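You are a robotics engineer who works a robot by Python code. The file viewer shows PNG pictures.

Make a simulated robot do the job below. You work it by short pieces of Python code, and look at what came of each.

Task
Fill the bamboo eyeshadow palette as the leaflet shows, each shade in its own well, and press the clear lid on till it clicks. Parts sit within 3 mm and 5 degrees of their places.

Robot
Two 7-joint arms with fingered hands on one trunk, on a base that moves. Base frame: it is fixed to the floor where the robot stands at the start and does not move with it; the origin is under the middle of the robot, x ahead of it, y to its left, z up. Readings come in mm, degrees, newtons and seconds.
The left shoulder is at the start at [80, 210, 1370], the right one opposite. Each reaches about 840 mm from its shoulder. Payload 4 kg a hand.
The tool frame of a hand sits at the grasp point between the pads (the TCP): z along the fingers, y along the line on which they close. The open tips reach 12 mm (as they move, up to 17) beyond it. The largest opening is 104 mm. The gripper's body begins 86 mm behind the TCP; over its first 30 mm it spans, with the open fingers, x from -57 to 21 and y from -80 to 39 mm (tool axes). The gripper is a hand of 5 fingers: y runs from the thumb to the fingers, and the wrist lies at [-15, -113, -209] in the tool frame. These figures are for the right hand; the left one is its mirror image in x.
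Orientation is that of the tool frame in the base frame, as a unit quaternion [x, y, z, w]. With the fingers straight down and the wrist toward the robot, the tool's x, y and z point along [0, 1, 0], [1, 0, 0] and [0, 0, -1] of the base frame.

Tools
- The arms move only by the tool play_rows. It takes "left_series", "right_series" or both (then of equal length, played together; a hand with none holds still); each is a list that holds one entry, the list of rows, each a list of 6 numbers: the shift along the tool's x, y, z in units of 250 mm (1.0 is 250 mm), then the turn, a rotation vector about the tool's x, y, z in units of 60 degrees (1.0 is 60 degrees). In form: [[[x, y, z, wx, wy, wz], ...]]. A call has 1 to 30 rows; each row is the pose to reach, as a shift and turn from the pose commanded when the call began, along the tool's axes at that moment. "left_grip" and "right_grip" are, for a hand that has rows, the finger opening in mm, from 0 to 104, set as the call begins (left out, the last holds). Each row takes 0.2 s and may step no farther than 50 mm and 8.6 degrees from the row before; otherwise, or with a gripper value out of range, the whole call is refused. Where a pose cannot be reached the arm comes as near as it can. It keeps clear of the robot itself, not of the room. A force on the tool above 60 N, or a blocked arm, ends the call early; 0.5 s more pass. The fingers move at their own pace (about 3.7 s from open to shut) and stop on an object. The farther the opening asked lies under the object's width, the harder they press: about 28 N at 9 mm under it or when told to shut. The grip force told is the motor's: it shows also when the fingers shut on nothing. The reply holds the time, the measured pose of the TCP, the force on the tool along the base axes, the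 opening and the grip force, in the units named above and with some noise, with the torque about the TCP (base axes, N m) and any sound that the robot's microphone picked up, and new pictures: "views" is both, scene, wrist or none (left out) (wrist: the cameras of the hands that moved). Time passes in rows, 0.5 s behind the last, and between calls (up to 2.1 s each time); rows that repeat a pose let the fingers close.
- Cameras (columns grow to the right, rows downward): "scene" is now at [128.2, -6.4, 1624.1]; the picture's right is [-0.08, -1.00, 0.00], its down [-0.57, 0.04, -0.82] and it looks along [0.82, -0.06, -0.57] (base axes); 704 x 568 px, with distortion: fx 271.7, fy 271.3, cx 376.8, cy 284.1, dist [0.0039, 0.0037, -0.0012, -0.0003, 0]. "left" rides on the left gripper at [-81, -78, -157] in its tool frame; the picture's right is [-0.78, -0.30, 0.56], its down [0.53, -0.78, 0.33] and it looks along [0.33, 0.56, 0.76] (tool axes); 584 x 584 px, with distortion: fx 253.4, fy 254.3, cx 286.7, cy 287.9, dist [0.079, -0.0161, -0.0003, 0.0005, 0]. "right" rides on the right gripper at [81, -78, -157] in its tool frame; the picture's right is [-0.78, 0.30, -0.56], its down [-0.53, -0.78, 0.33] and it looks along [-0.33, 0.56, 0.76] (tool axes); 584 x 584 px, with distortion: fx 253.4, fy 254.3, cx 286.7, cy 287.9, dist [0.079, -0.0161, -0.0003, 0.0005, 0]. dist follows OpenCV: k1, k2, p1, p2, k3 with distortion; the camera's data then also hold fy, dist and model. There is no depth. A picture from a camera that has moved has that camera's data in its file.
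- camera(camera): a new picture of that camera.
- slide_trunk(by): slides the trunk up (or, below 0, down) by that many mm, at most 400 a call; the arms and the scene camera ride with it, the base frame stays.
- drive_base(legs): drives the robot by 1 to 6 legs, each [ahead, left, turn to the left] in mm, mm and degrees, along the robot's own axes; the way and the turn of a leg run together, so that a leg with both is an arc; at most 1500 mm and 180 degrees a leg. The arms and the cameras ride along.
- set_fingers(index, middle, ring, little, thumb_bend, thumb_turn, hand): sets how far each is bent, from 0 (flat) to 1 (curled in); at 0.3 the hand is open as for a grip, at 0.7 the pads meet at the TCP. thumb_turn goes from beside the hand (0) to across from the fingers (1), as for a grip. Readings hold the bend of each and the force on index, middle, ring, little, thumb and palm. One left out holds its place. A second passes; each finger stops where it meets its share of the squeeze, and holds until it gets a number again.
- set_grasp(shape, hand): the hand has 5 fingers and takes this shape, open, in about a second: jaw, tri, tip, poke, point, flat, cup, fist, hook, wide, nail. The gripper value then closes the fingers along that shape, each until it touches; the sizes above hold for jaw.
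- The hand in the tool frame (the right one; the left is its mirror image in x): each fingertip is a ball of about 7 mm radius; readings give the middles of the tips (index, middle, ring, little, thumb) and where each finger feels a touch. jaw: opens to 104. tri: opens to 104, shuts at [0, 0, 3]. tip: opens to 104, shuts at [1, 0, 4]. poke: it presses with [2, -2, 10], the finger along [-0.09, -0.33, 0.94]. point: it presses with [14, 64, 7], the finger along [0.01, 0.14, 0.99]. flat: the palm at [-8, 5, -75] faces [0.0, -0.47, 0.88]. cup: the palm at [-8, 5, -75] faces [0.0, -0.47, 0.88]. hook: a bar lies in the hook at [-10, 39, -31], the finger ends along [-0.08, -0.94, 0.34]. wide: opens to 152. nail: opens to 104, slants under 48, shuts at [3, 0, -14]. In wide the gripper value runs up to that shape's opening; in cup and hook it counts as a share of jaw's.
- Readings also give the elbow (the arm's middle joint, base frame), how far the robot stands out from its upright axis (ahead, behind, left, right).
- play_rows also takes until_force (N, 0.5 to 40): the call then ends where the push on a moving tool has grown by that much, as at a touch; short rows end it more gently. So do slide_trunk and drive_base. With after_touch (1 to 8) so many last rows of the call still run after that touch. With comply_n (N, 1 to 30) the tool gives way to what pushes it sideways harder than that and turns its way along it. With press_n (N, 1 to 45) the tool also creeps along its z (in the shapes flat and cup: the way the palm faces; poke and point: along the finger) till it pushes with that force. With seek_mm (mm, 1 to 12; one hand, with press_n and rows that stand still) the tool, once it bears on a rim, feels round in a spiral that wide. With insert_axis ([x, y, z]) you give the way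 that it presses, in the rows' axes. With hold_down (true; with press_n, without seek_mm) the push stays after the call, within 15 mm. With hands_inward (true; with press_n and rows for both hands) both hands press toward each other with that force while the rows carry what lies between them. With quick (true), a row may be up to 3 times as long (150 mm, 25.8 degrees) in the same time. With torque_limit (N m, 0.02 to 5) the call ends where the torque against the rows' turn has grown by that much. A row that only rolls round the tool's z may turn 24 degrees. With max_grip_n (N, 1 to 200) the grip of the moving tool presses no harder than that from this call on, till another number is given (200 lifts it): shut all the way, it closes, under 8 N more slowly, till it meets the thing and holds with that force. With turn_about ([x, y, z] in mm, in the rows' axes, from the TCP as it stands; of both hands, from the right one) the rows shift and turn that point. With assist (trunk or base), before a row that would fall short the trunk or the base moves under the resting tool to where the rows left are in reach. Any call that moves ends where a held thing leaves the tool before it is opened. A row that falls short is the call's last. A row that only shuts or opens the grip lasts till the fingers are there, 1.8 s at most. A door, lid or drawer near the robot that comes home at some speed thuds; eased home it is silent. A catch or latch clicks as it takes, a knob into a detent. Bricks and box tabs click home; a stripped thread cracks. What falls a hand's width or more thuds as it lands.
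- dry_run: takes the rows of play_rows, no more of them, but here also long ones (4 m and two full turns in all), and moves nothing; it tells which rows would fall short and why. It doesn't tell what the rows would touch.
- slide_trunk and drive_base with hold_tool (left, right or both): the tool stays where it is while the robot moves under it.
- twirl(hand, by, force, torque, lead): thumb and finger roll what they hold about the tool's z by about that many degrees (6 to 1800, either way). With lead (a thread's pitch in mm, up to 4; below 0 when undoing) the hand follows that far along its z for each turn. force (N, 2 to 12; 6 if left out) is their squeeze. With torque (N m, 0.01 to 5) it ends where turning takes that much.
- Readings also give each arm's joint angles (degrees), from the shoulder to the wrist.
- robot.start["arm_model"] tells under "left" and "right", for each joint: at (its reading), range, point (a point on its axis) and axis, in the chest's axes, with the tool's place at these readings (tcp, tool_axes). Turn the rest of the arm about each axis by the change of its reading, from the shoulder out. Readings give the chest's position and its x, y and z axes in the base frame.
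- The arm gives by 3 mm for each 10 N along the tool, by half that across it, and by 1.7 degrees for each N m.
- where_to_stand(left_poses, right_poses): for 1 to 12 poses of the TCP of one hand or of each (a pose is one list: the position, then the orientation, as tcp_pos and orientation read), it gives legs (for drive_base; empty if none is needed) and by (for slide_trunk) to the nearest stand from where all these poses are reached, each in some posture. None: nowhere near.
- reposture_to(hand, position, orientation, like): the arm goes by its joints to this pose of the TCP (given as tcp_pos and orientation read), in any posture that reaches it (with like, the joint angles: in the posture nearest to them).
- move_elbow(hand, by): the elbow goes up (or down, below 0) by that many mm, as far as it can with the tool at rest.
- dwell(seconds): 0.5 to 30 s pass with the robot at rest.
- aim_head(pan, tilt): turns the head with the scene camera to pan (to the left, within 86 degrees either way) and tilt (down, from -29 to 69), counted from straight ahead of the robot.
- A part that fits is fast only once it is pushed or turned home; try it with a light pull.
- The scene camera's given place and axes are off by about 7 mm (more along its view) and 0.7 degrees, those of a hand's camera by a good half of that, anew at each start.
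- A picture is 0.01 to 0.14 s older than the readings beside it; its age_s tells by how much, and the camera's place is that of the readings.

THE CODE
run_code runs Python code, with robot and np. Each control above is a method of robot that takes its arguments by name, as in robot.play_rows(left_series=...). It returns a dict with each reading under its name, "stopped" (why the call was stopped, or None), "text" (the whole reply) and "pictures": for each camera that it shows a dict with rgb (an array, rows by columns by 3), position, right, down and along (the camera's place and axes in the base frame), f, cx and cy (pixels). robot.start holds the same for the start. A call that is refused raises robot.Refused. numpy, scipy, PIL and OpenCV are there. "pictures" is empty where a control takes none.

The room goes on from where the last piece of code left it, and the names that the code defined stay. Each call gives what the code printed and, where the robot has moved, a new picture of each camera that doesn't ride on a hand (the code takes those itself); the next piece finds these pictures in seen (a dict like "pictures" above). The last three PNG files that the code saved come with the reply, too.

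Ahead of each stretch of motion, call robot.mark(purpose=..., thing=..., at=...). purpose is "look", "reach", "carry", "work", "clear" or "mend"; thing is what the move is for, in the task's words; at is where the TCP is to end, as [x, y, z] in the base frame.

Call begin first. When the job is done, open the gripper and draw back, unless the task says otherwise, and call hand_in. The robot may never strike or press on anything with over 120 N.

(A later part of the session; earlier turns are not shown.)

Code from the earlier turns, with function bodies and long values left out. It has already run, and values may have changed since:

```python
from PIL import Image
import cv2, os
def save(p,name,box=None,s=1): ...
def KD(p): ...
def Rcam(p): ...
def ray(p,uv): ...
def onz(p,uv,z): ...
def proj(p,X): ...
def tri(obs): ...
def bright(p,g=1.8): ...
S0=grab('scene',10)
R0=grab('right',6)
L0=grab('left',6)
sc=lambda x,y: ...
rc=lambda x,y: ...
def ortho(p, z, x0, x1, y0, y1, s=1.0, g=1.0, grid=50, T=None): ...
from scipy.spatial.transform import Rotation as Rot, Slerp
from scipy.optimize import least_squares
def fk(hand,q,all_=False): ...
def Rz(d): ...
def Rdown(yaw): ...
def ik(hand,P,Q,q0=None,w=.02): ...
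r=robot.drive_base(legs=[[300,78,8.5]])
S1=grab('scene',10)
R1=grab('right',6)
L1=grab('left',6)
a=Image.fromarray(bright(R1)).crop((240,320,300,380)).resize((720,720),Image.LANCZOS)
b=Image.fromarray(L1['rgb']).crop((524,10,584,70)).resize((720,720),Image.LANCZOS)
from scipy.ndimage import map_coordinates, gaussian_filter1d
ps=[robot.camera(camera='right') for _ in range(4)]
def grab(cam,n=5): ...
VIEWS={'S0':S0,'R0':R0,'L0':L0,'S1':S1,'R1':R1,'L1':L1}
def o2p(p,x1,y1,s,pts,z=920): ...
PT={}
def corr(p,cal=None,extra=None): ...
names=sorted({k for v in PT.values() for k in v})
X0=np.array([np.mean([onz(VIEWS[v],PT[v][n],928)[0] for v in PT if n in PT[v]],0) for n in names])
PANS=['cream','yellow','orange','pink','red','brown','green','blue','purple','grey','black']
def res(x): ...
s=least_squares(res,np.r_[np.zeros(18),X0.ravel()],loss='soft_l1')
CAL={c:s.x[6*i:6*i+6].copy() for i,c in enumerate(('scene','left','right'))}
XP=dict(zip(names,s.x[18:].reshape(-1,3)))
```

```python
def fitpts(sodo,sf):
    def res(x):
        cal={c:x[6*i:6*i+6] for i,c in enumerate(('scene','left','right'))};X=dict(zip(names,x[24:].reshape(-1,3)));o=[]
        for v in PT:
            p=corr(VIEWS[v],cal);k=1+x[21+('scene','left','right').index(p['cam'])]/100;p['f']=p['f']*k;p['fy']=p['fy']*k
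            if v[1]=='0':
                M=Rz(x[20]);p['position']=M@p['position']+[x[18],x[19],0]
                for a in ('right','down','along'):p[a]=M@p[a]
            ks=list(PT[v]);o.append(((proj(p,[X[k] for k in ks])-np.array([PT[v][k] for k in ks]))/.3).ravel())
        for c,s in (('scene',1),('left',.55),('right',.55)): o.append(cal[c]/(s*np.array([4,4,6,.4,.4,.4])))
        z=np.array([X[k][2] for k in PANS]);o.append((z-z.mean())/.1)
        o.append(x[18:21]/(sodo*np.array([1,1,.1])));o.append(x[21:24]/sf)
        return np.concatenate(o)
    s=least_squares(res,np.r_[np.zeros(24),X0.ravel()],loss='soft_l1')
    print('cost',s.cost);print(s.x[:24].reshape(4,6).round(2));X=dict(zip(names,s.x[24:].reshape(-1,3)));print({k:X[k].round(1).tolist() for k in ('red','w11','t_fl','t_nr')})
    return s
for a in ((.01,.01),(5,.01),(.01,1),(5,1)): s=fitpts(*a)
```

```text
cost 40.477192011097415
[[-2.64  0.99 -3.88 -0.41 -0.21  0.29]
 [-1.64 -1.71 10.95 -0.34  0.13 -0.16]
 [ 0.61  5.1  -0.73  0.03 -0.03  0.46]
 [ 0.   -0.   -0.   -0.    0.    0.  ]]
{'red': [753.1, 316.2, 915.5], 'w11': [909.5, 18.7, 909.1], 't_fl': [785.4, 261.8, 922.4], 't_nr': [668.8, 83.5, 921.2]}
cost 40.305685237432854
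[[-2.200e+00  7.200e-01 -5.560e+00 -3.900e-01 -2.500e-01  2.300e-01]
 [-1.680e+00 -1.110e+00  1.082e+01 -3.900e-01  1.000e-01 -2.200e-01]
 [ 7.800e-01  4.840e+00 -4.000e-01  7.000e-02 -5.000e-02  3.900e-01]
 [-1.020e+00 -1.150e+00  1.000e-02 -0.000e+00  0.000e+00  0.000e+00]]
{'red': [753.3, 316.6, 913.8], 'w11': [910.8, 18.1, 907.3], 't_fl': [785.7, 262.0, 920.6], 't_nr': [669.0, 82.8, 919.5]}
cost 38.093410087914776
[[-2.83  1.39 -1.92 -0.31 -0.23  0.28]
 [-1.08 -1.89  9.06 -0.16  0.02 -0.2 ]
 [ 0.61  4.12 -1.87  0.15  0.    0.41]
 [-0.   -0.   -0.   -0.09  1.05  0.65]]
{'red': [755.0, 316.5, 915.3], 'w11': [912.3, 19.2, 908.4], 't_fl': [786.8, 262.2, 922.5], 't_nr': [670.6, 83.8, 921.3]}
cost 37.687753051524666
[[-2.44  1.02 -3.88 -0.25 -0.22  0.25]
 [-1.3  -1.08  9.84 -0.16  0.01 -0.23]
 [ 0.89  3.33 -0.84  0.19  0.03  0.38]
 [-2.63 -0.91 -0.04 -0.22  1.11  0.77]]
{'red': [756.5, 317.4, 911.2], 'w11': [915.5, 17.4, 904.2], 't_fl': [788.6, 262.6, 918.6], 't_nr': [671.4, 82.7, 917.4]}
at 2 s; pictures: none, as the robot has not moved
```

```python
ST={}
def upd(r):
    ST.update({k:v for k,v in r.items() if k!='pictures'});return r
upd(r) if 'right_tcp_pos' in r else print('no')
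def pose(h): return np.array(ST[h+'_tcp_pos'],float),Rot.from_quat(ST[h+'_orientation']).as_matrix()
def yawof(R): return np.degrees(np.arctan2(R[1,1],R[0,1]))
def show(h,r=None):
    P,R=pose(h);print(h,'t',ST['time'],'P',P,'yaw %.1f'%yawof(R),'z',R[:,2].round(3),'F',ST[h+'_contact_force'],'w',ST[h+'_width'],'gf',ST[h+'_finger_force'],ST[h+'_finger forces'],'tips',ST[h+'_fingertips'][0],ST[h+'_fingertips'][4],'stop',ST.get('stopped'))
    if r is not None:
        ex={k:v for k,v in r.items() if k not in robot.start}
        if ex: print('   ',ex)
def mkpath(h,wps,step=40,rad=35,astep=8.,ease=2.,end_step=None):
    P0,R0_=pose(h);Ps=[P0]+[np.array(w[0],float) for w in wps];Rs=[R0_]
    for w in wps: Rs.append(Rs[-1] if w[1] is None else w[1])
    n=len(Ps)-1;sl=Slerp(np.arange(n+1),Rot.from_matrix(Rs))
    Q=[np.r_[p,i] for i,p in enumerate(Ps)];D=[Q[0]]
    for i in range(1,n):
        a=np.linalg.norm(Ps[i]-Ps[i-1]);b=np.linalg.norm(Ps[i+1]-Ps[i])
        A=Q[i]+(Q[i-1]-Q[i])*min(.5,rad/max(a,1e-6));B=Q[i]+(Q[i+1]-Q[i])*min(.5,rad/max(b,1e-6))
        D+=list(np.linspace(D[-1],A,30)[1:]);D+=[(1-t)**2*A+2*t*(1-t)*Q[i]+t*t*B for t in np.linspace(0,1,30)[1:]]
    D+=list(np.linspace(D[-1],Q[-1],30)[1:]);D=np.array(D);D[:,3]=np.clip(D[:,3],0,n)
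    RR=sl(D[:,3]);da=np.degrees((RR[1:]*RR[:-1].inv()).magnitude());dp=np.linalg.norm(np.diff(D[:,:3],axis=0),axis=1)
    s=np.r_[0,np.cumsum(np.maximum(dp/step,da/astep)+1e-9)]
    N=max(1,int(np.ceil(s[-1])))
    while True:
        k=np.arange(N)+.5;v=np.minimum(1,np.minimum(k+.2,N-k+.05)/ease) if ease else np.ones(N)
        if v.sum()>=s[-1]-1e-5:break
        N+=1
    ss=np.cumsum(v)/v.sum()*s[-1];E=np.array([np.interp(ss,s,D[:,j]) for j in range(4)]).T
    return [(e[:3],sl(min(e[3],n)).as_matrix()) for e in E]
def torows(h,poses):
    P0,R0_=pose(h)
    return [[float(x) for x in np.r_[R0_.T@(p-P0)/250,np.degrees(Rot.from_matrix(R0_.T@R).as_rotvec())/60]] for p,R in poses]
def play(h,rows,grip=None,quiet=False,**kw):
    a={h+'_series':[rows]}
    if grip is not None:a[h+'_grip']=float(grip)
    r=upd(robot.play_rows(**a,**kw))
    if not quiet or r['stopped']: show(h,r)
    return r
def go(h,wps,grip=None,step=40,rad=35,ease=2.,astep=8.,dry=False,**kw):
    rows=torows(h,mkpath(h,wps,step,rad,astep,ease))
    if dry: return len(rows),robot.dry_run(**{h+'_series':[rows]})['text']
    return play(h,rows,grip,**kw)
TH=8.2
ins_yaw=np.degrees(np.arctan2(*(XP['ins_fl']-XP['ins_nl']+XP['ins_fr']-XP['ins_nr'])[[1,0]]));print(ins_yaw)
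web=XP['w11']+Rz(ins_yaw)@[0,21.8,0];print(web)
print(go('right',[(web+[0,0,70],Rdown(ins_yaw-90))],dry=True))
print(go('right',[(web+[0,0,70],Rdown(ins_yaw-90)),(web+[0,0,-10],None)],dry=True))
robot.mark(purpose='reach',thing='cork insert with the wells',at=web.round().tolist())
r=upd(robot.set_grasp(shape='nail',hand='right'));print(r['text'])
r=go('right',[(web+[0,0,70],Rdown(ins_yaw-90))],grip=23);print(r['text'])
R2=grab('right');save(bright(R2),'a.png',None,2)
```

```text
9.013149569324382
[906.08473268  40.26559753 909.08577708]
(13, 'every row is in reach\nright fingertips at the last pose, as now bent (base frame): [[918.0, -19.0, 977.0], [902.0, -22.0, 976.0], [885.0, -25.0, 980.0], [870.0, -26.0, 999.0], [894.0, 96.0, 979.0]]')
(15, 'every row is in reach\nright fingertips at the last pose, as now bent (base frame): [[919.0, -19.0, 897.0], [902.0, -22.0, 896.0], [885.0, -25.0, 900.0], [870.0, -25.0, 919.0], [894.0, 96.0, 899.0]]')
time: 3.1
left_tcp_pos: [637.0, 406.2, 1133.2]
left_orientation: [0.657, 0.754, -0.001, 0.0]
left_contact_force: [-0.2, -0.6, 0.8]
left_moment: [-0.01, -0.01, 0.01]
left_width: 103.6
left_finger_force: 0.0
left_shape: jaw
left_bend: [0.3, 0.3, 0.3, 0.3, 0.3, 0.97]
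left_finger forces: [0.1, 0.0, 0.0, 0.0, 0.0, 0.0]
left_fingertips: [[-5.9, 58.1, 2.7], [10.8, 58.9, 4.8], [26.8, 59.2, -0.3], [43.6, 56.8, -19.1], [0.1, -58.6, 2.1]]
left_joint angles: [23.0, 15.1, -4.2, 134.2, 13.3, -113.1, -9.3]
left_elbow: [394.7, 350.5, 1073.9]
right_tcp_pos: [865.5, 121.0, 1138.1]
right_orientation: [0.657, 0.754, -0.001, 0.0]
right_contact_force: [-0.4, -0.5, -0.5]
right_moment: [-0.02, 0.0, -0.05]
right_width: 103.1
right_finger_force: 0.1
right_shape: nail
right_bend: [0.31, 0.9, 0.92, 0.92, 0.3, 0.97]
right_finger forces: [0.1, 0.0, 0.1, 0.0, 0.0, 0.1]
right_fingertips: [[1.4, 58.0, 3.0], [-9.0, -4.0, -42.7], [-24.7, -7.7, -49.9], [-37.0, -8.5, -55.4], [1.1, -59.0, 2.8]]
right_joint angles: [-29.6, 42.5, 12.8, 89.9, -19.0, -94.7, 9.3]
right_elbow: [550.2, 20.1, 1136.5]
trunk travel left (down, up): [-745.0, 95.0]
robot x, y, heading: [297.5, 99.1, 7.9]
stands out: [633.0, 270.0, 321.0, 297.0]
chest position: [299.9, 99.3, 1369.5]
chest axes: [[0.9907, 0.1364, -0.0016], [-0.1364, 0.9907, -0.0005], [0.0016, 0.0007, 1.0]]
head pan, tilt: [-4.5, 34.9]
right t 6.7 P [904.3  38.2 978.8] yaw -81.1 z [-0.004 -0.002 -1.   ] F [-0.4, -0.2, 0.2] w 21.3 gf 0.0 [0.0, 0.0, 0.0, 0.0, 0.0, 0.0] tips [3.1, 17.9, -12.1] [3.4, -19.1, -15.0] stop None
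    {"right joints allow a turn about the tool's z of": [20.0, -200.0]}
time: 6.7
left_tcp_pos: [638.4, 406.1, 1134.0]
left_orientation: [0.657, 0.754, -0.001, 0.0]
left_contact_force: [-0.3, -0.4, 0.3]
left_moment: [-0.01, 0.0, 0.01]
left_width: 103.6
left_finger_force: 0.1
left_shape: jaw
left_bend: [0.3, 0.3, 0.3, 0.3, 0.3, 0.97]
left_finger forces: [0.0, 0.1, 0.0, 0.1, 0.1, 0.0]
left_fingertips: [[-5.9, 58.1, 2.7], [10.8, 58.9, 4.8], [26.8, 59.2, -0.3], [43.6, 56.8, -19.1], [0.1, -58.6, 2.1]]
left_joint angles: [23.0, 15.1, -4.3, 134.2, 13.3, -113.1, -9.3]
left_elbow: [394.7, 350.5, 1073.9]
right_tcp_pos: [904.3, 38.2, 978.8]
right_orientation: [0.997, 0.078, -0.002, 0.001]
right_contact_force: [-0.4, -0.2, 0.2]
right_moment: [-0.03, 0.0, 0.03]
right_width: 21.3
right_finger_force: 0.0
right_shape: nail
right_bend: [0.72, 0.93, 0.95, 0.96, 0.5, 1.0]
right_finger forces: [0.0, 0.0, 0.0, 0.0, 0.0, 0.0]
right_fingertips: [[3.1, 17.9, -12.1], [-9.5, -4.5, -47.1], [-25.5, -7.8, -56.2], [-36.9, -8.8, -60.6], [3.4, -19.1, -15.0]]
right_joint angles: [-26.9, 53.7, 20.7, 36.8, -52.7, -97.2, 101.6]
right_elbow: [587.6, 39.6, 1176.7]
right joints allow a turn about the tool's z of: [20.0, -200.0]
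trunk travel left (down, up): [-745.0, 95.0]
robot x, y, heading: [297.4, 99.0, 7.9]
stands out: [621.0, 270.0, 322.0, 296.0]
chest position: [300.0, 100.0, 1370.5]
chest axes: [[0.9907, 0.1364, -0.0025], [-0.1364, 0.9907, -0.0006], [0.0024, 0.001, 1.0]]
head pan, tilt: [-4.5, 34.9]
at 7 s; pictures: scene, a.png
```

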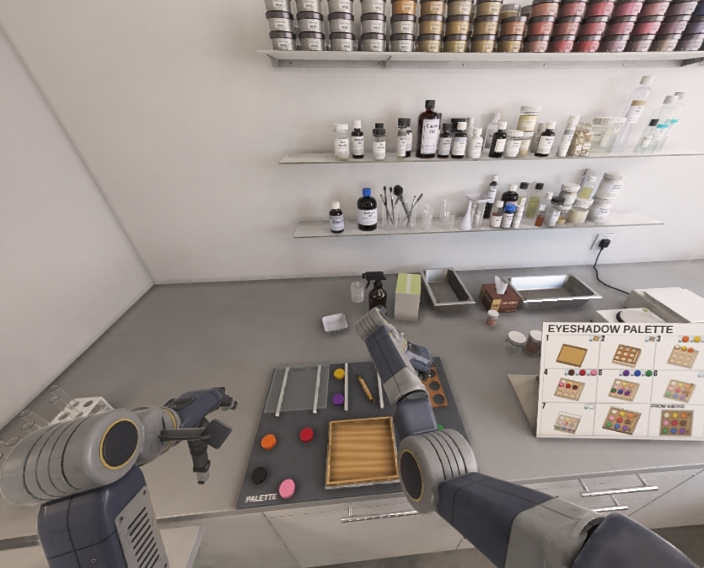

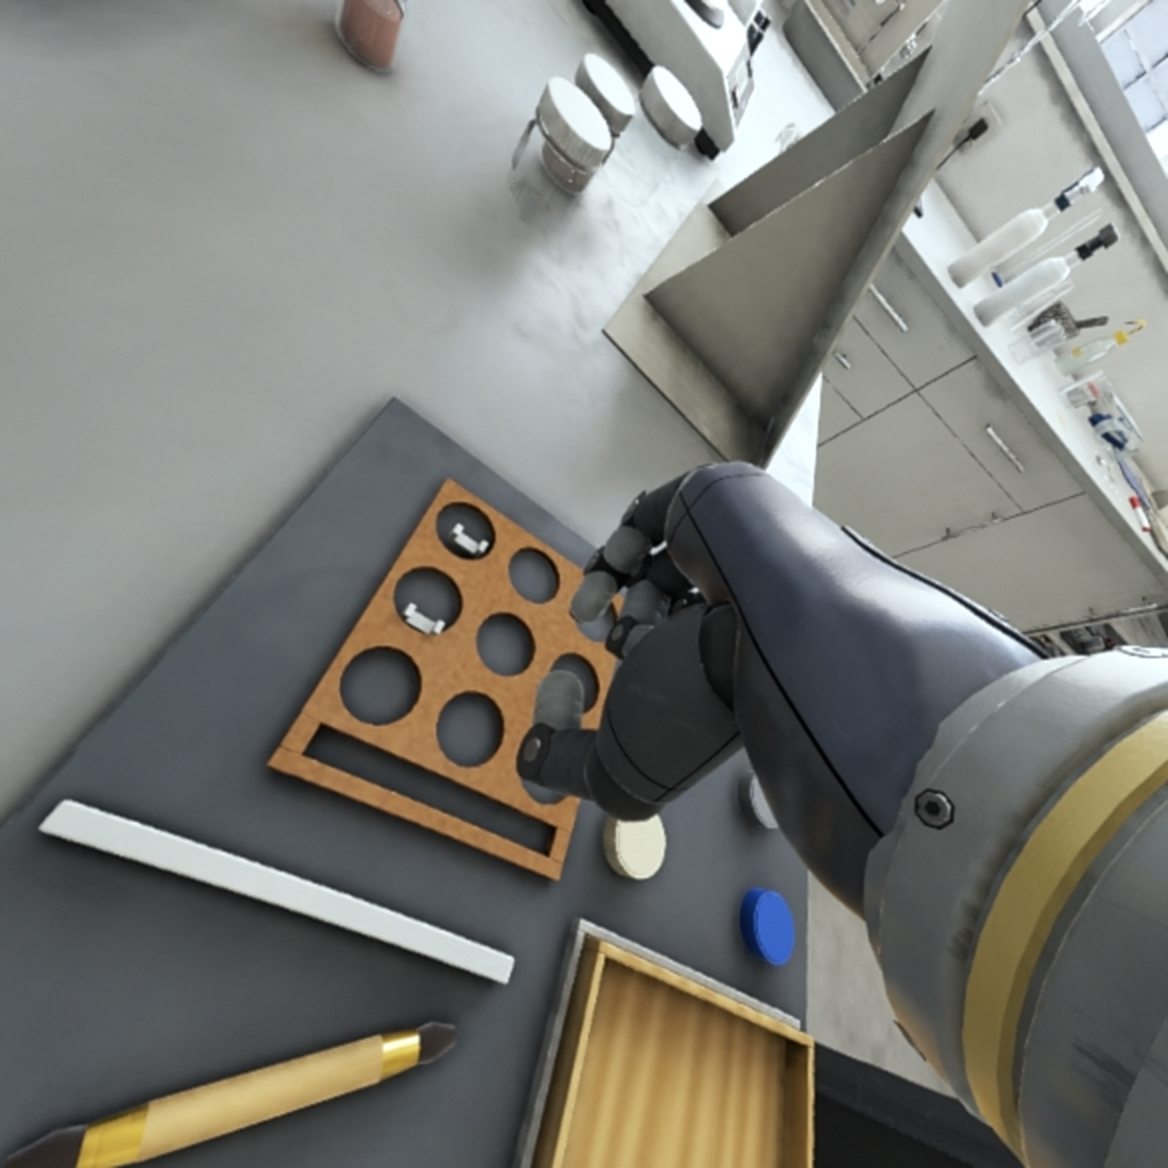

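```python
S2=grab('scene',8);L2=grab('left')
VIEWS.update(S2=S2,L2=L2,R2=R2)
M=dict(zp=915.5,hp=8.,Rp=15.5,ix=XP['w11'][0],iy=XP['w11'][1],iz=909.,ia=9.,ip=43.5,Rw=16.,i_u1=66.,i_u0=-66.,i_v0=-66.,i_v1=86.,s_v0=65.,s_v1=77.,s_u=57.,itu=0.,itv=0.,
       tx=727.4,ty=172.6,ta=8.1,tz=922.,tU=70.,tV=80.,tw=3.5)
for k in PANS: M[k+'_x'],M[k+'_y']=XP[k][:2]
for c in CAL:
    for i in range(6): M['c_%s%d'%(c,i)]=0.
    M['f_'+c]=0.;M['b_'+c]=0.
def vcorr(v,m=None):
    m=m or M;p=VIEWS[v] if isinstance(v,str) else v;c=p['cam']
    ex=np.array([m['e_%s%d'%(v,i)] for i in range(6)]) if isinstance(v,str) and 'e_%s0'%v in m else None
    q=corr(p,{c:np.array([m['c_%s%d'%(c,i)] for i in range(6)])},ex);k=1+m['f_'+c]/100;q['f']=p['f']*k;q['fy']=p['fy']*k
    return q
# features: ('c',centre,R) or ('l',A,B,outward normal); sign = +1 if bright is inside
def feats(m):
    F={}
    for k in PANS: F['p_'+k]=('c',np.array([m[k+'_x'],m[k+'_y'],m['zp']]),m['Rp'],1,'far')
    def rect(pre,O,a,u0,u1,v0,v1,sg,vis,tu=0,tv=0):
        c,s=np.cos(np.radians(a)),np.sin(np.radians(a));U=np.array([c,s,tu/100]);V=np.array([-s,c,tv/100])
        F[pre+'far']=('l',O+U*u1+V*v0,O+U*u1+V*v1,U,sg,vis);F[pre+'near']=('l',O+U*u0+V*v0,O+U*u0+V*v1,-U,sg,vis)
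        F[pre+'left']=('l',O+U*u0+V*v1,O+U*u1+V*v1,V,sg,vis);F[pre+'right']=('l',O+U*u0+V*v0,O+U*u1+V*v0,-V,sg,vis)
        return U,V
    for q in ('i','j'):
        if q+'x' not in m: continue
        O=np.array([m[q+'x'],m[q+'y'],m[q+'z']])
        U,V=rect(q+'o_',O,m[q+'a'],m['i_u0'],m['i_u1'],m['i_v0'],m['i_v1'],1,'far',m[q+'tu'],m[q+'tv'])
        rect(q+'s_',O,m[q+'a'],-m['s_u'],m['s_u'],m['s_v0'],m['s_v1'],-1,'near',m[q+'tu'],m[q+'tv'])
        for a in range(3):
            for b in range(3): F[q+'w%d%d'%(a,b)]=('c',O+U*(1-a)*m['ip']+V*(1-b)*m['ip'],m['Rw'],-1,'all')
    O=np.array([m['tx'],m['ty'],m['tz']])
    rect('to_',O,m['ta'],-m['tU'],m['tU'],-m['tV'],m['tV'],1,'far')
    return F
def samples(f,n=36):
    if f[0]=='c':
        t=np.arange(n)*2*np.pi/n;N=np.c_[np.cos(t),np.sin(t),0*t];return f[1]+f[2]*N,N
    t=np.linspace(.06,.94,n);return f[1]+np.outer(t,f[2]-f[1]),np.tile(f[3],(n,1))
def extract(v,keys,rng=3.,p=None):
    p=p or vcorr(v);F=feats(M);out={};im=p['rgbf'];im=im*(120/np.median(im))
    for k in keys:
        f=F[k];X,N=samples(f);d=p['position']-X;d/=np.linalg.norm(d,axis=1)[:,None];c=(d*N).sum(1)
        ok={'far':c<0.0,'near':c>0.0,'all':c<9}[f[-1]]&(((X-p['position'])@p['along'])>.4*np.linalg.norm(X-p['position'],axis=1))
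        uv=proj(p,X);T=proj(p,X+.1*np.cross([0,0,1],N))-uv;n=np.c_[T[:,1],-T[:,0]];n/=np.linalg.norm(n,axis=1)[:,None]
        n*=np.sign(((proj(p,X+.1*N)-uv)*n).sum(1))[:,None]
        ok&=(uv[:,0]>6)&(uv[:,1]>6)&(uv[:,0]<im.shape[1]-7)&(uv[:,1]<im.shape[0]-7)
        ts=np.arange(-rng-1.5,rng+1.51,.125);o=[]
        for i in np.where(ok)[0]:
            q=uv[i]+np.outer(ts,n[i]);pr=np.array([map_coordinates(im[...,c_],[q[:,1],q[:,0]],order=1) for c_ in range(3)])
            if k[0] in 'pq' and k[2:] not in('cream','grey','black'): sig=pr.max(0)-pr.min(0)
            elif k[:2]=='to': sig=pr[0]-pr[2]
            elif k=='p_black': sig=-pr.mean(0)
            else: sig=pr[0]
            g=-f[-2]*gaussian_filter1d(sig,4.5,order=1)*8;j=12+np.argmax(g[12:-12])
            if g[j]<7 or j in(12,len(g)-13):continue
            w=np.maximum(g[j-10:j+11]-.6*g[j],0);t=(w*ts[j-10:j+11]).sum()/w.sum()
            o.append(np.r_[uv[i]+t*n[i],((proj(p,X[i]+.1*N[i])[0]-uv[i])@n[i])*10,g[j]])
        if len(o)>=6:
            o=np.array(o);o=o[o[:,3]>.5*np.percentile(o[:,3],75)];out[k]=o
    return out
OBS={};PRI={}
for c,s_ in (('scene',1),('left',.55),('right',.55)):
    for i,sg in enumerate([4,4,6,.4,.4,.4]): PRI['c_%s%d'%(c,i)]=(0,sg*s_)
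    PRI['f_'+c]=(0,.3);PRI['b_'+c]=(0,.2)
def addview(v,st=.3,sr=.06):
    for i in range(6): M.setdefault('e_%s%d'%(v,i),0.);PRI['e_%s%d'%(v,i)]=(0,st if i<3 else sr)
def vres(v,m,F=None):
    F=F or feats(m);p=vcorr(v,m);ob=OBS[v]
    if not ob: return {}
    dd=ray(p,np.vstack([o[:,:2] for o in ob.values()]));i=0;out={};C=p['position']
    for k,o in ob.items():
        d=dd[i:i+len(o)];i+=len(o);f=F[k]
        if f[0]=='c':
            X=C+d*((f[1][2]-C[2])/d[:,2])[:,None];e=np.linalg.norm(X-f[1],axis=1)-f[2]
        else:
            nz=np.cross(f[2]-f[1],f[3]);X=C+d*(((f[1]-C)@nz)/(d@nz))[:,None];e=(X-f[1])@f[3]
        out[k]=e*o[:,2]-f[-2]*m['b_'+p['cam']]
    return out
def solve(free,views,sig=.5,it=12):
    free=[k for k in free if k in M];pk=[k for k in free if k in PRI]
    def rv(v,m,F):
        e=vres(v,m,F);return np.concatenate(list(e.values()))/sig if e else np.zeros(0)
    for _ in range(it):
        F=feats(M);r0={v:rv(v,M,F) for v in views};r=np.concatenate([r0[v] for v in views]);J=np.zeros((len(r),len(free)))
        off=dict(zip(views,np.cumsum([0]+[len(r0[v]) for v in views])))
        for j,k in enumerate(free):
            m=dict(M);m[k]+=1e-3;cam=k[:2] in('e_','c_','f_','b_');F2=F if cam else feats(m)
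            for v in views:
                if k[:2]=='e_' and k[2:-1]!=v:continue
                if k[:2] in('c_','f_','b_') and not k[2:].startswith(VIEWS[v]['cam']):continue
                J[off[v]:off[v]+len(r0[v]),j]=(rv(v,m,F2)-r0[v])/1e-3
        w=1/(1+(r*sig/.4)**2);H=J.T@(J*w[:,None])+1e-4*np.eye(len(free));g=J.T@(w*r)
        for k in pk:
            j=free.index(k);H[j,j]+=1/PRI[k][1]**2;g[j]+=(M[k]-PRI[k][0])/PRI[k][1]**2
        dx=-np.linalg.solve(H,g)
        for k,d in zip(free,dx):M[k]+=d
        if np.abs(dx).max()<.01:break
    return dict(zip(free,np.sqrt(np.diag(np.linalg.inv(H)))))
def overlay(v,keys=None,s=3,box=None,g=None,pts=True):
    p=vcorr(v);F=feats(M);g=g or (1.8 if p['cam']=='right' else 1.1)
    im=cv2.resize(bright(p,g),None,fx=s,fy=s,interpolation=cv2.INTER_CUBIC)
    for k in keys or OBS[v]:
        for q in proj(p,samples(F[k],60)[0]): cv2.circle(im,tuple(np.round((q+.5)*s-.5).astype(int).tolist()),1,(0,255,255),-1)
        if pts and isinstance(v,str) and k in OBS.get(v,{}):
            for q in OBS[v][k][:,:2]: cv2.circle(im,tuple(np.round((q+.5)*s-.5).astype(int).tolist()),1,(255,0,255),-1)
    return im if box is None else im[box[1]*s:box[3]*s,box[0]*s:box[2]*s]
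# start: point fit with the new views
PT['R2']={k:np.array(rc(*v)) for k,v in dict(w00=(381,685),w11=(505,644),ins_fl=(268,762),ins_nl=(558,877),ins_fr=(449,478),cream=(638,845),blue=(771,926),t_fr=(584,932),t_nr=(815,1037)).items()}
def res(x):
    cal={c:x[6*i:6*i+6] for i,c in enumerate(('scene','left','right'))};X=dict(zip(names,x[36:].reshape(-1,3)));o=[]
    ex=dict(zip(('S1','L1','R1'),x[18:36].reshape(3,6)))
    for v in PT:
        p=corr(VIEWS[v],cal,ex.get(v));ks=list(PT[v]);o.append(((proj(p,[X[k] for k in ks])-np.array([PT[v][k] for k in ks]))/.3).ravel())
    for c,s in (('scene',1),('left',.55),('right',.55)): o.append(cal[c]/(s*np.array([4,4,6,.4,.4,.4])))
    z=np.array([X[k][2] for k in PANS]);o.append((z-z.mean())/.1);o.append((x[18:36].reshape(3,6)/[3,3,2,.2,.2,.2]).ravel())
    return np.concatenate(o)
s=least_squares(res,np.r_[np.zeros(36),X0.ravel()],loss='soft_l1');print(s.cost);print(s.x[:36].reshape(6,6).round(2))
XP=dict(zip(names,s.x[36:].reshape(-1,3)))
for k in names: print(k,XP[k].round(1))
sx=s.x.copy()
```

```text
68.77685805324991
[[-1.2   0.43 -4.96 -0.38 -0.02  0.24]
 [ 0.25  0.51  7.99 -0.03  0.11 -0.14]
 [ 4.74  6.01 -2.8  -0.13 -0.09  0.29]
 [-1.01  0.6   0.16  0.04  0.08 -0.03]
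 [-0.18 -0.34  0.07 -0.11 -0.08 -0.02]
 [-0.64 -0.32 -1.97  0.09  0.11 -0.11]]
black [656.8 396.5 918.3]
blue [695.   46.1 918.3]
brown [701.7 -70.8 918.3]
cream [795.1  54.3 918.3]
green [778.6 -22.4 918.3]
grey [714.7 -14.6 918.3]
ins_fl [955.9 110.1 913. ]
ins_fr [980.4 -38.3 913.8]
ins_nl [826.7  88.4 913.1]
ins_nr [851.5 -59.6 912.8]
lid_nl [793.6 437.5 931.9]
lid_nr [821.5 277.  924. ]
orange [729.  403.  918.3]
pink [635.7 324.8 918.3]
purple [850.7 249.3 918.3]
red [750.6 312.6 918.3]
t_fl [782.6 258.1 925.1]
t_fr [807.7  99.7 919. ]
t_nl [645.  239.2 924.1]
t_nr [666.1  80.3 924.9]
w00 [941.6  66.3 912.7]
w11 [905.6  15.5 912.8]
w22 [868.2 -34.9 913.9]
yellow [937.5 261.3 918.3]
at 7 s; pictures: none, as the robot has not moved
```

```python
for i,c in enumerate(('scene','left','right')):
    for j in range(6): M['c_%s%d'%(c,j)]=sx[6*i+j]
for v in VIEWS: addview(v,*((2.,.2) if v[1]=='1' else (.7,.07) if v[1]=='0' else (.3,.06)))
for i,v in enumerate(('S1','L1','R1')):
    for j in range(6): M['e_%s%d'%(v,j)]=sx[18+6*i+j]
for k in PANS: M[k+'_x'],M[k+'_y']=XP[k][:2]
M.update(zp=918.3,ix=905.4,iy=15.6,iz=913.,ia=9.4,tx=724.4,ty=169.2,tz=925.,ta=7.8,i_u1=65.,i_u0=-65.,i_v0=-65.,i_v1=85.,ip=44.)
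RP=['cream','green','blue','grey','brown'];LP=['yellow','purple','red','orange','pink']
IW=['iw%d%d'%(a,b) for a in range(3) for b in range(3)];sides=('far','near','left','right')
IO=['io_'+s for s in sides];IS=['is_'+s for s in sides];TO=['to_'+s for s in sides];pk=lambda l:['p_'+k for k in l]
KEYS={'S0':pk(LP+RP[:4])+TO+IW[6:],'S2':pk(LP)+TO,'R0':pk(RP+LP[:2])+TO+IO+IS+[IW[0]]+IW[3:],'L0':pk(RP+LP[:3]+['pink'])+TO+IO+[IW[0]]+IW[3:],
'R1':pk(RP[:4]+LP[:2])+['iw00','iw10','iw20','to_far','to_right','to_near'],'L2':pk(LP)+TO+['iw00','io_far'],'R2':pk(['cream','blue'])+IW[:6]+IS+['io_far','to_near']}
CK=lambda vs:[k for k in M if k[:2] in('c_','f_','b_')]+['e_%s%d'%(v,i) for v in vs for i in range(6)]
GK=['zp','Rp','ix','iy','iz','ia','ip','Rw','i_u1','i_v0','i_v1','s_v0','s_v1','s_u','tx','ty','ta','tz','tU','tV']+[k+a for k in PANS[:-1] for a in('_x','_y')]
for k in('i_u1','i_v0','i_v1','s_v0','s_v1','s_u','tU','tV'):PRI[k]=(M[k],3)
for rng in (3,2,1.5):
    for v in KEYS: OBS[v]=extract(v,KEYS[v],rng)
    sd=solve(CK(KEYS)+GK,list(KEYS))
def rep(keys,sd): print(', '.join('%s %.2f(%.2f)'%(k,M[k],sd.get(k,0)) for k in keys))
def rms(vs): print({v:round(float(np.median(np.abs(np.concatenate(list(vres(v,M).values()))))),3) for v in vs})
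rep(CK(KEYS)+GK,sd);rms(KEYS)
save(overlay('R2',list(feats(M)),4,(110,220,430,584)),'a.png');save(overlay('R0',list(feats(M)),4,(0,50,300,320)),'b.png');save(overlay('L2',list(feats(M)),4,(330,20,584,380)),'c.png')
```

```text
c_scene0 -1.61(1.94), c_scene1 6.95(2.17), c_scene2 -6.07(2.36), c_scene3 0.20(0.13), c_scene4 -0.09(0.13), c_scene5 0.37(0.10), f_scene -0.00(0.24), b_scene 0.15(0.04), c_left0 -0.35(1.31), c_left1 -2.18(1.14), c_left2 5.22(1.75), c_left3 0.00(0.10), c_left4 -0.01(0.08), c_left5 -0.10(0.09), f_left 0.26(0.25), b_left 0.34(0.04), c_right0 4.27(1.26), c_right1 4.69(0.91), c_right2 -3.72(1.61), c_right3 -0.13(0.08), c_right4 0.05(0.08), c_right5 0.32(0.08), f_right 0.06(0.18), b_right 0.22(0.05), e_S00 0.03(0.64), e_S01 -0.21(0.64), e_S02 0.24(0.64), e_S03 -0.03(0.06), e_S04 -0.01(0.05), e_S05 0.00(0.06), e_S20 -0.05(0.30), e_S21 0.05(0.29), e_S22 -0.07(0.30), e_S23 0.03(0.05), e_S24 0.01(0.05), e_S25 -0.01(0.05), e_R00 0.32(0.65), e_R01 -0.15(0.65), e_R02 1.29(0.51), e_R03 0.01(0.06), e_R04 -0.01(0.06), e_R05 -0.02(0.05), e_L00 0.26(0.58), e_L01 0.11(0.57), e_L02 -0.26(0.55), e_L03 0.04(0.06), e_L04 0.01(0.06), e_L05 0.00(0.05), e_R10 -1.73(1.05), e_R11 -2.16(1.07), e_R12 -1.50(0.56), e_R13 0.12(0.12), e_R14 -0.07(0.12), e_R15 -0.00(0.06), e_L20 0.01(0.29), e_L21 -0.02(0.29), e_L22 0.03(0.29), e_L23 -0.03(0.05), e_L24 -0.01(0.05), e_L25 0.01(0.05), e_R20 -0.04(0.30), e_R21 0.07(0.30), e_R22 -0.16(0.28), e_R23 0.01(0.06), e_R24 0.01(0.05), e_R25 -0.01(0.05), zp 921.46(1.88), Rp 15.76(0.08), ix 906.28(0.72), iy 15.63(0.68), iz 915.81(1.89), ia 9.61(0.10), ip 43.88(0.10), Rw 16.48(0.07), i_u1 65.30(0.26), i_v0 -64.97(0.21), i_v1 85.20(0.24), s_v0 65.00(3.00), s_v1 78.69(0.20), s_u 57.37(0.16), tx 725.54(0.75), ty 169.31(0.78), ta 8.04(0.11), tz 928.41(1.88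), tU 69.70(0.17), tV 79.92(0.17), cream_x 796.27(0.70), cream_y 54.20(0.69), yellow_x 937.97(0.93), yellow_y 260.73(0.96), orange_x 730.04(1.00), orange_y 402.11(1.12), pink_x 637.00(0.93), pink_y 324.04(0.99), red_x 751.11(0.89), red_y 311.78(0.97), brown_x 702.52(0.71), brown_y -69.92(0.67), green_x 779.51(0.69), green_y -21.54(0.66), blue_x 696.29(0.70), blue_y 46.32(0.69), purple_x 851.31(0.84), purple_y 248.99(0.90), grey_x 715.92(0.68), grey_y -13.74(0.66)
{'S0': 0.139, 'S2': 0.085, 'R0': 0.083, 'L0': 0.097, 'R1': 0.083, 'L2': 0.083, 'R2': 0.066}
at 7 s; pictures: a.png, b.png, c.png
```

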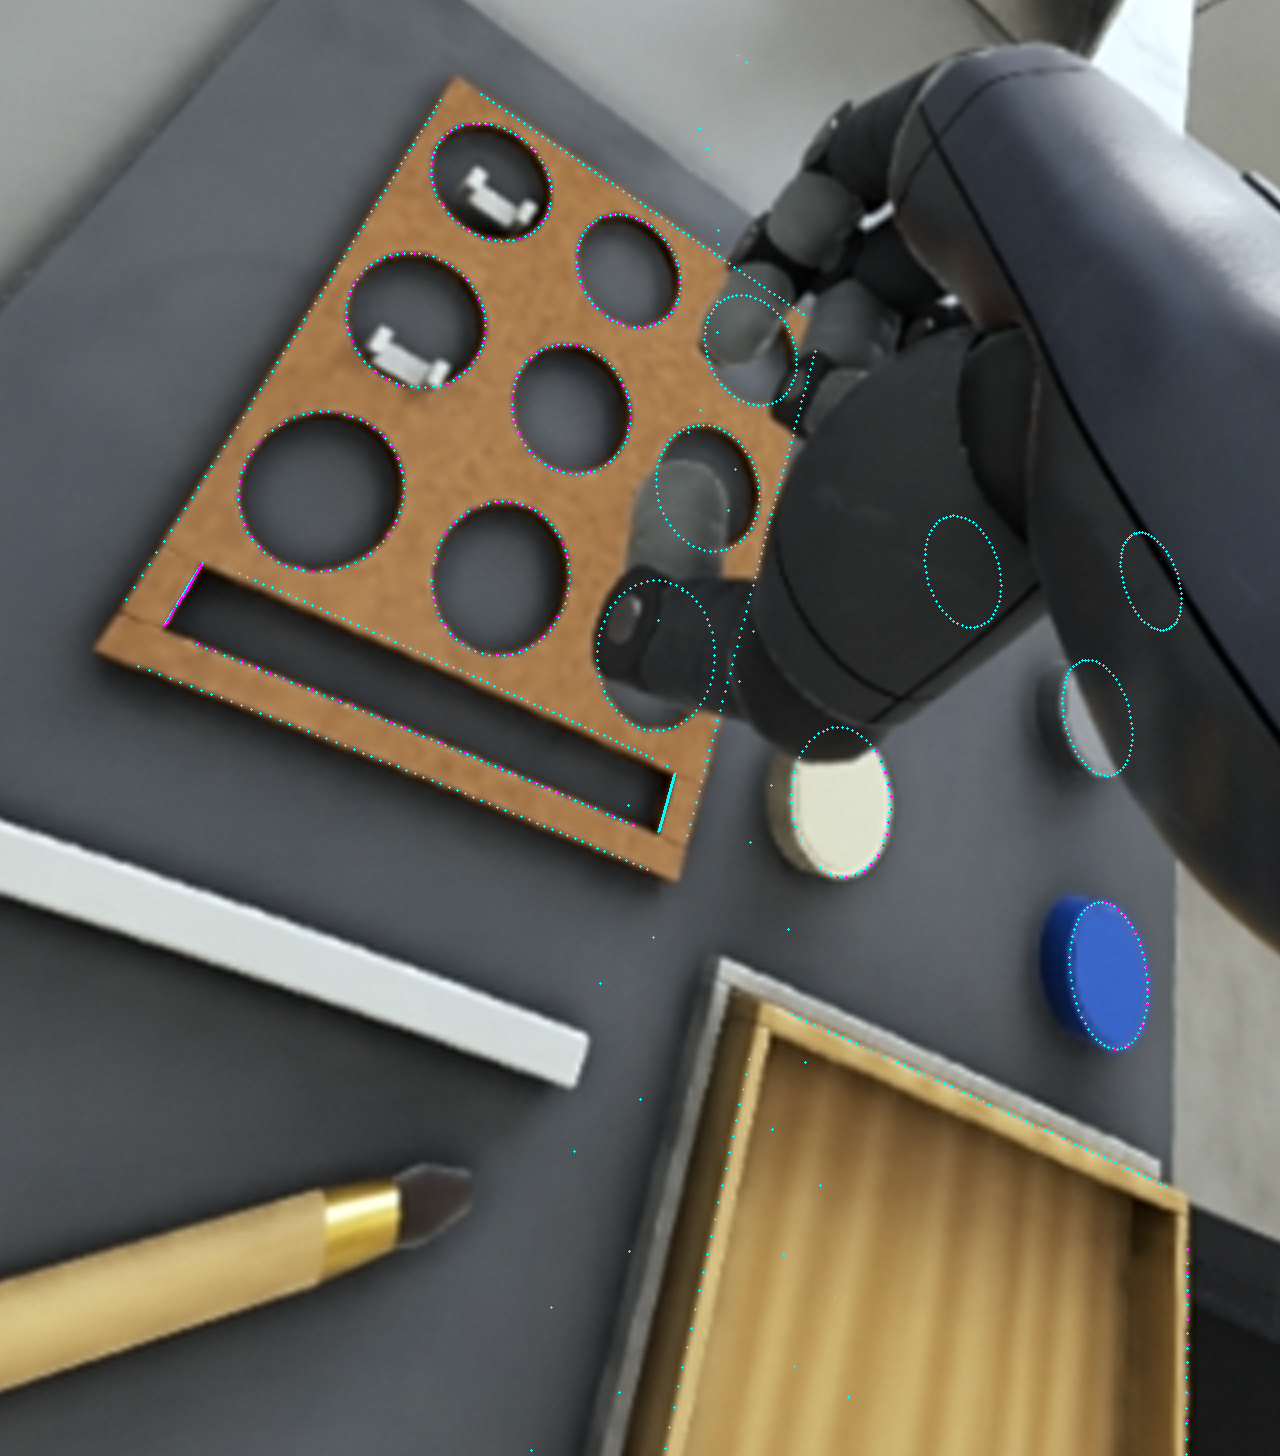

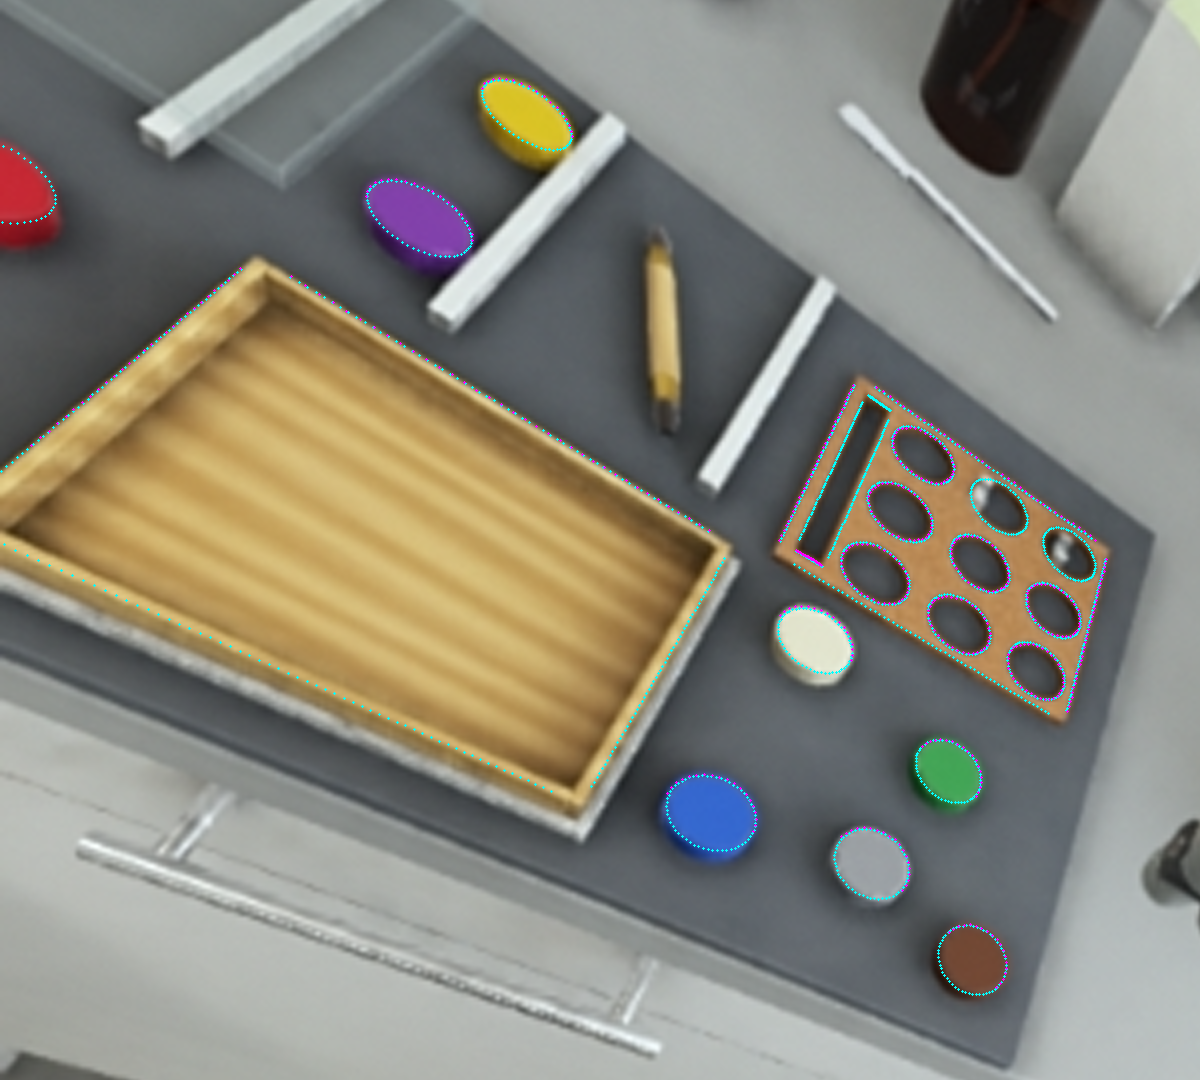

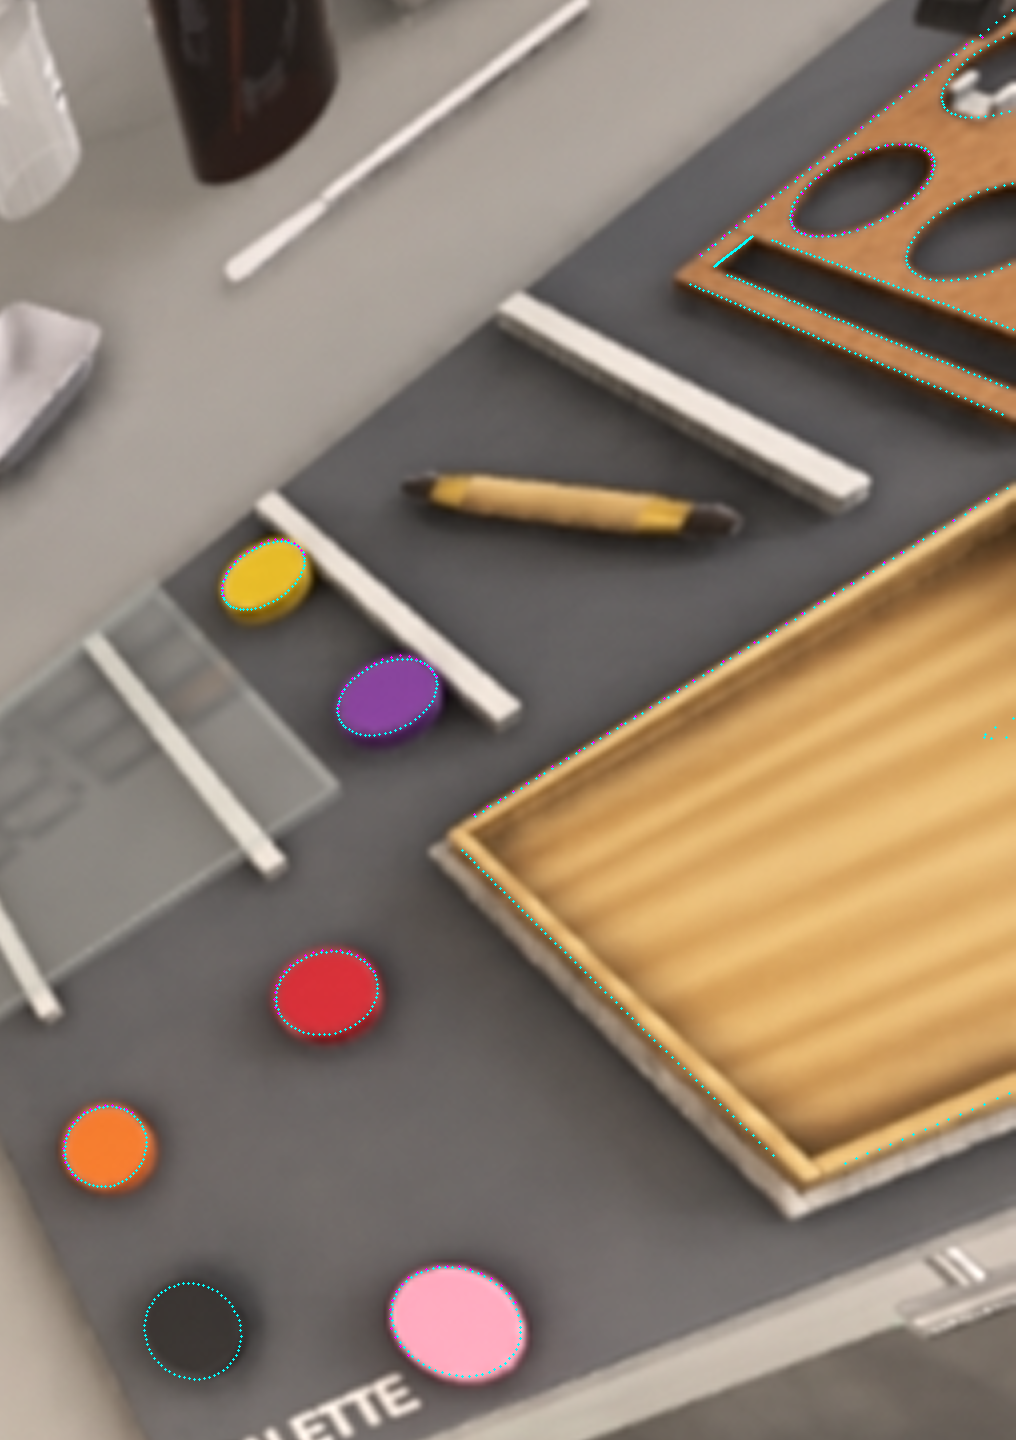

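```python
M['s_v0']=66.7;PRI['s_v0']=(66.7,1)
def tipmid(h):
    t=np.array(ST[h+'_fingertips']);m=(t[0]+t[4])/2;return np.array([m[0],m[1],0])
web=np.array([M['ix'],M['iy'],0])+Rz(M['ia'])@[0,22,0]
Rg=Rdown(M['ia']-90);Pg=web-Rg@tipmid('right')+[0,0,914]
robot.mark(purpose='reach',thing='cork insert with the wells',at=Pg.round().tolist())
r=go('right',[(Pg+[0,0,30],Rg),(Pg,Rg)],step=22)
R3=grab('right');VIEWS['R3']=R3
r=play('right',[[0]*6]*5,press_n=3)
R4=grab('right');VIEWS['R4']=R4
save(bright(R3),'a.png',(190,230,390,430),5);save(bright(R4),'b.png',(190,230,390,430),5)
```

```text
right t 8.2 P [899.7  38.2 914.5] yaw -80.7 z [ 0.004 -0.002 -1.   ] F [0.2, -0.3, 0.0] w 21.3 gf 0.0 [0.0, 0.1, 0.1, 0.0, 0.0, 0.0] tips [3.1, 17.9, -12.1] [3.4, -19.1, -15.0] stop None
    {"right joints allow a turn about the tool's z of": [10.0, -190.0]}
right t 9.5 P [900.4  37.  907.1] yaw -80.6 z [ 0.002 -0.002 -1.   ] F [0.3, 0.0, -0.6] w 21.3 gf 0.0 [0.1, 0.0, 0.1, 0.0, 0.0, 0.1] tips [3.1, 17.9, -12.1] [3.4, -19.1, -15.0] stop None
    {'left_mean force': [-0.01, 0.23, -0.13], 'right_mean force': [-0.13, -0.23, -0.2], "right joints allow a turn about the tool's z of": [10.0, -180.0]}
at 10 s; pictures: scene, a.png, b.png
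```

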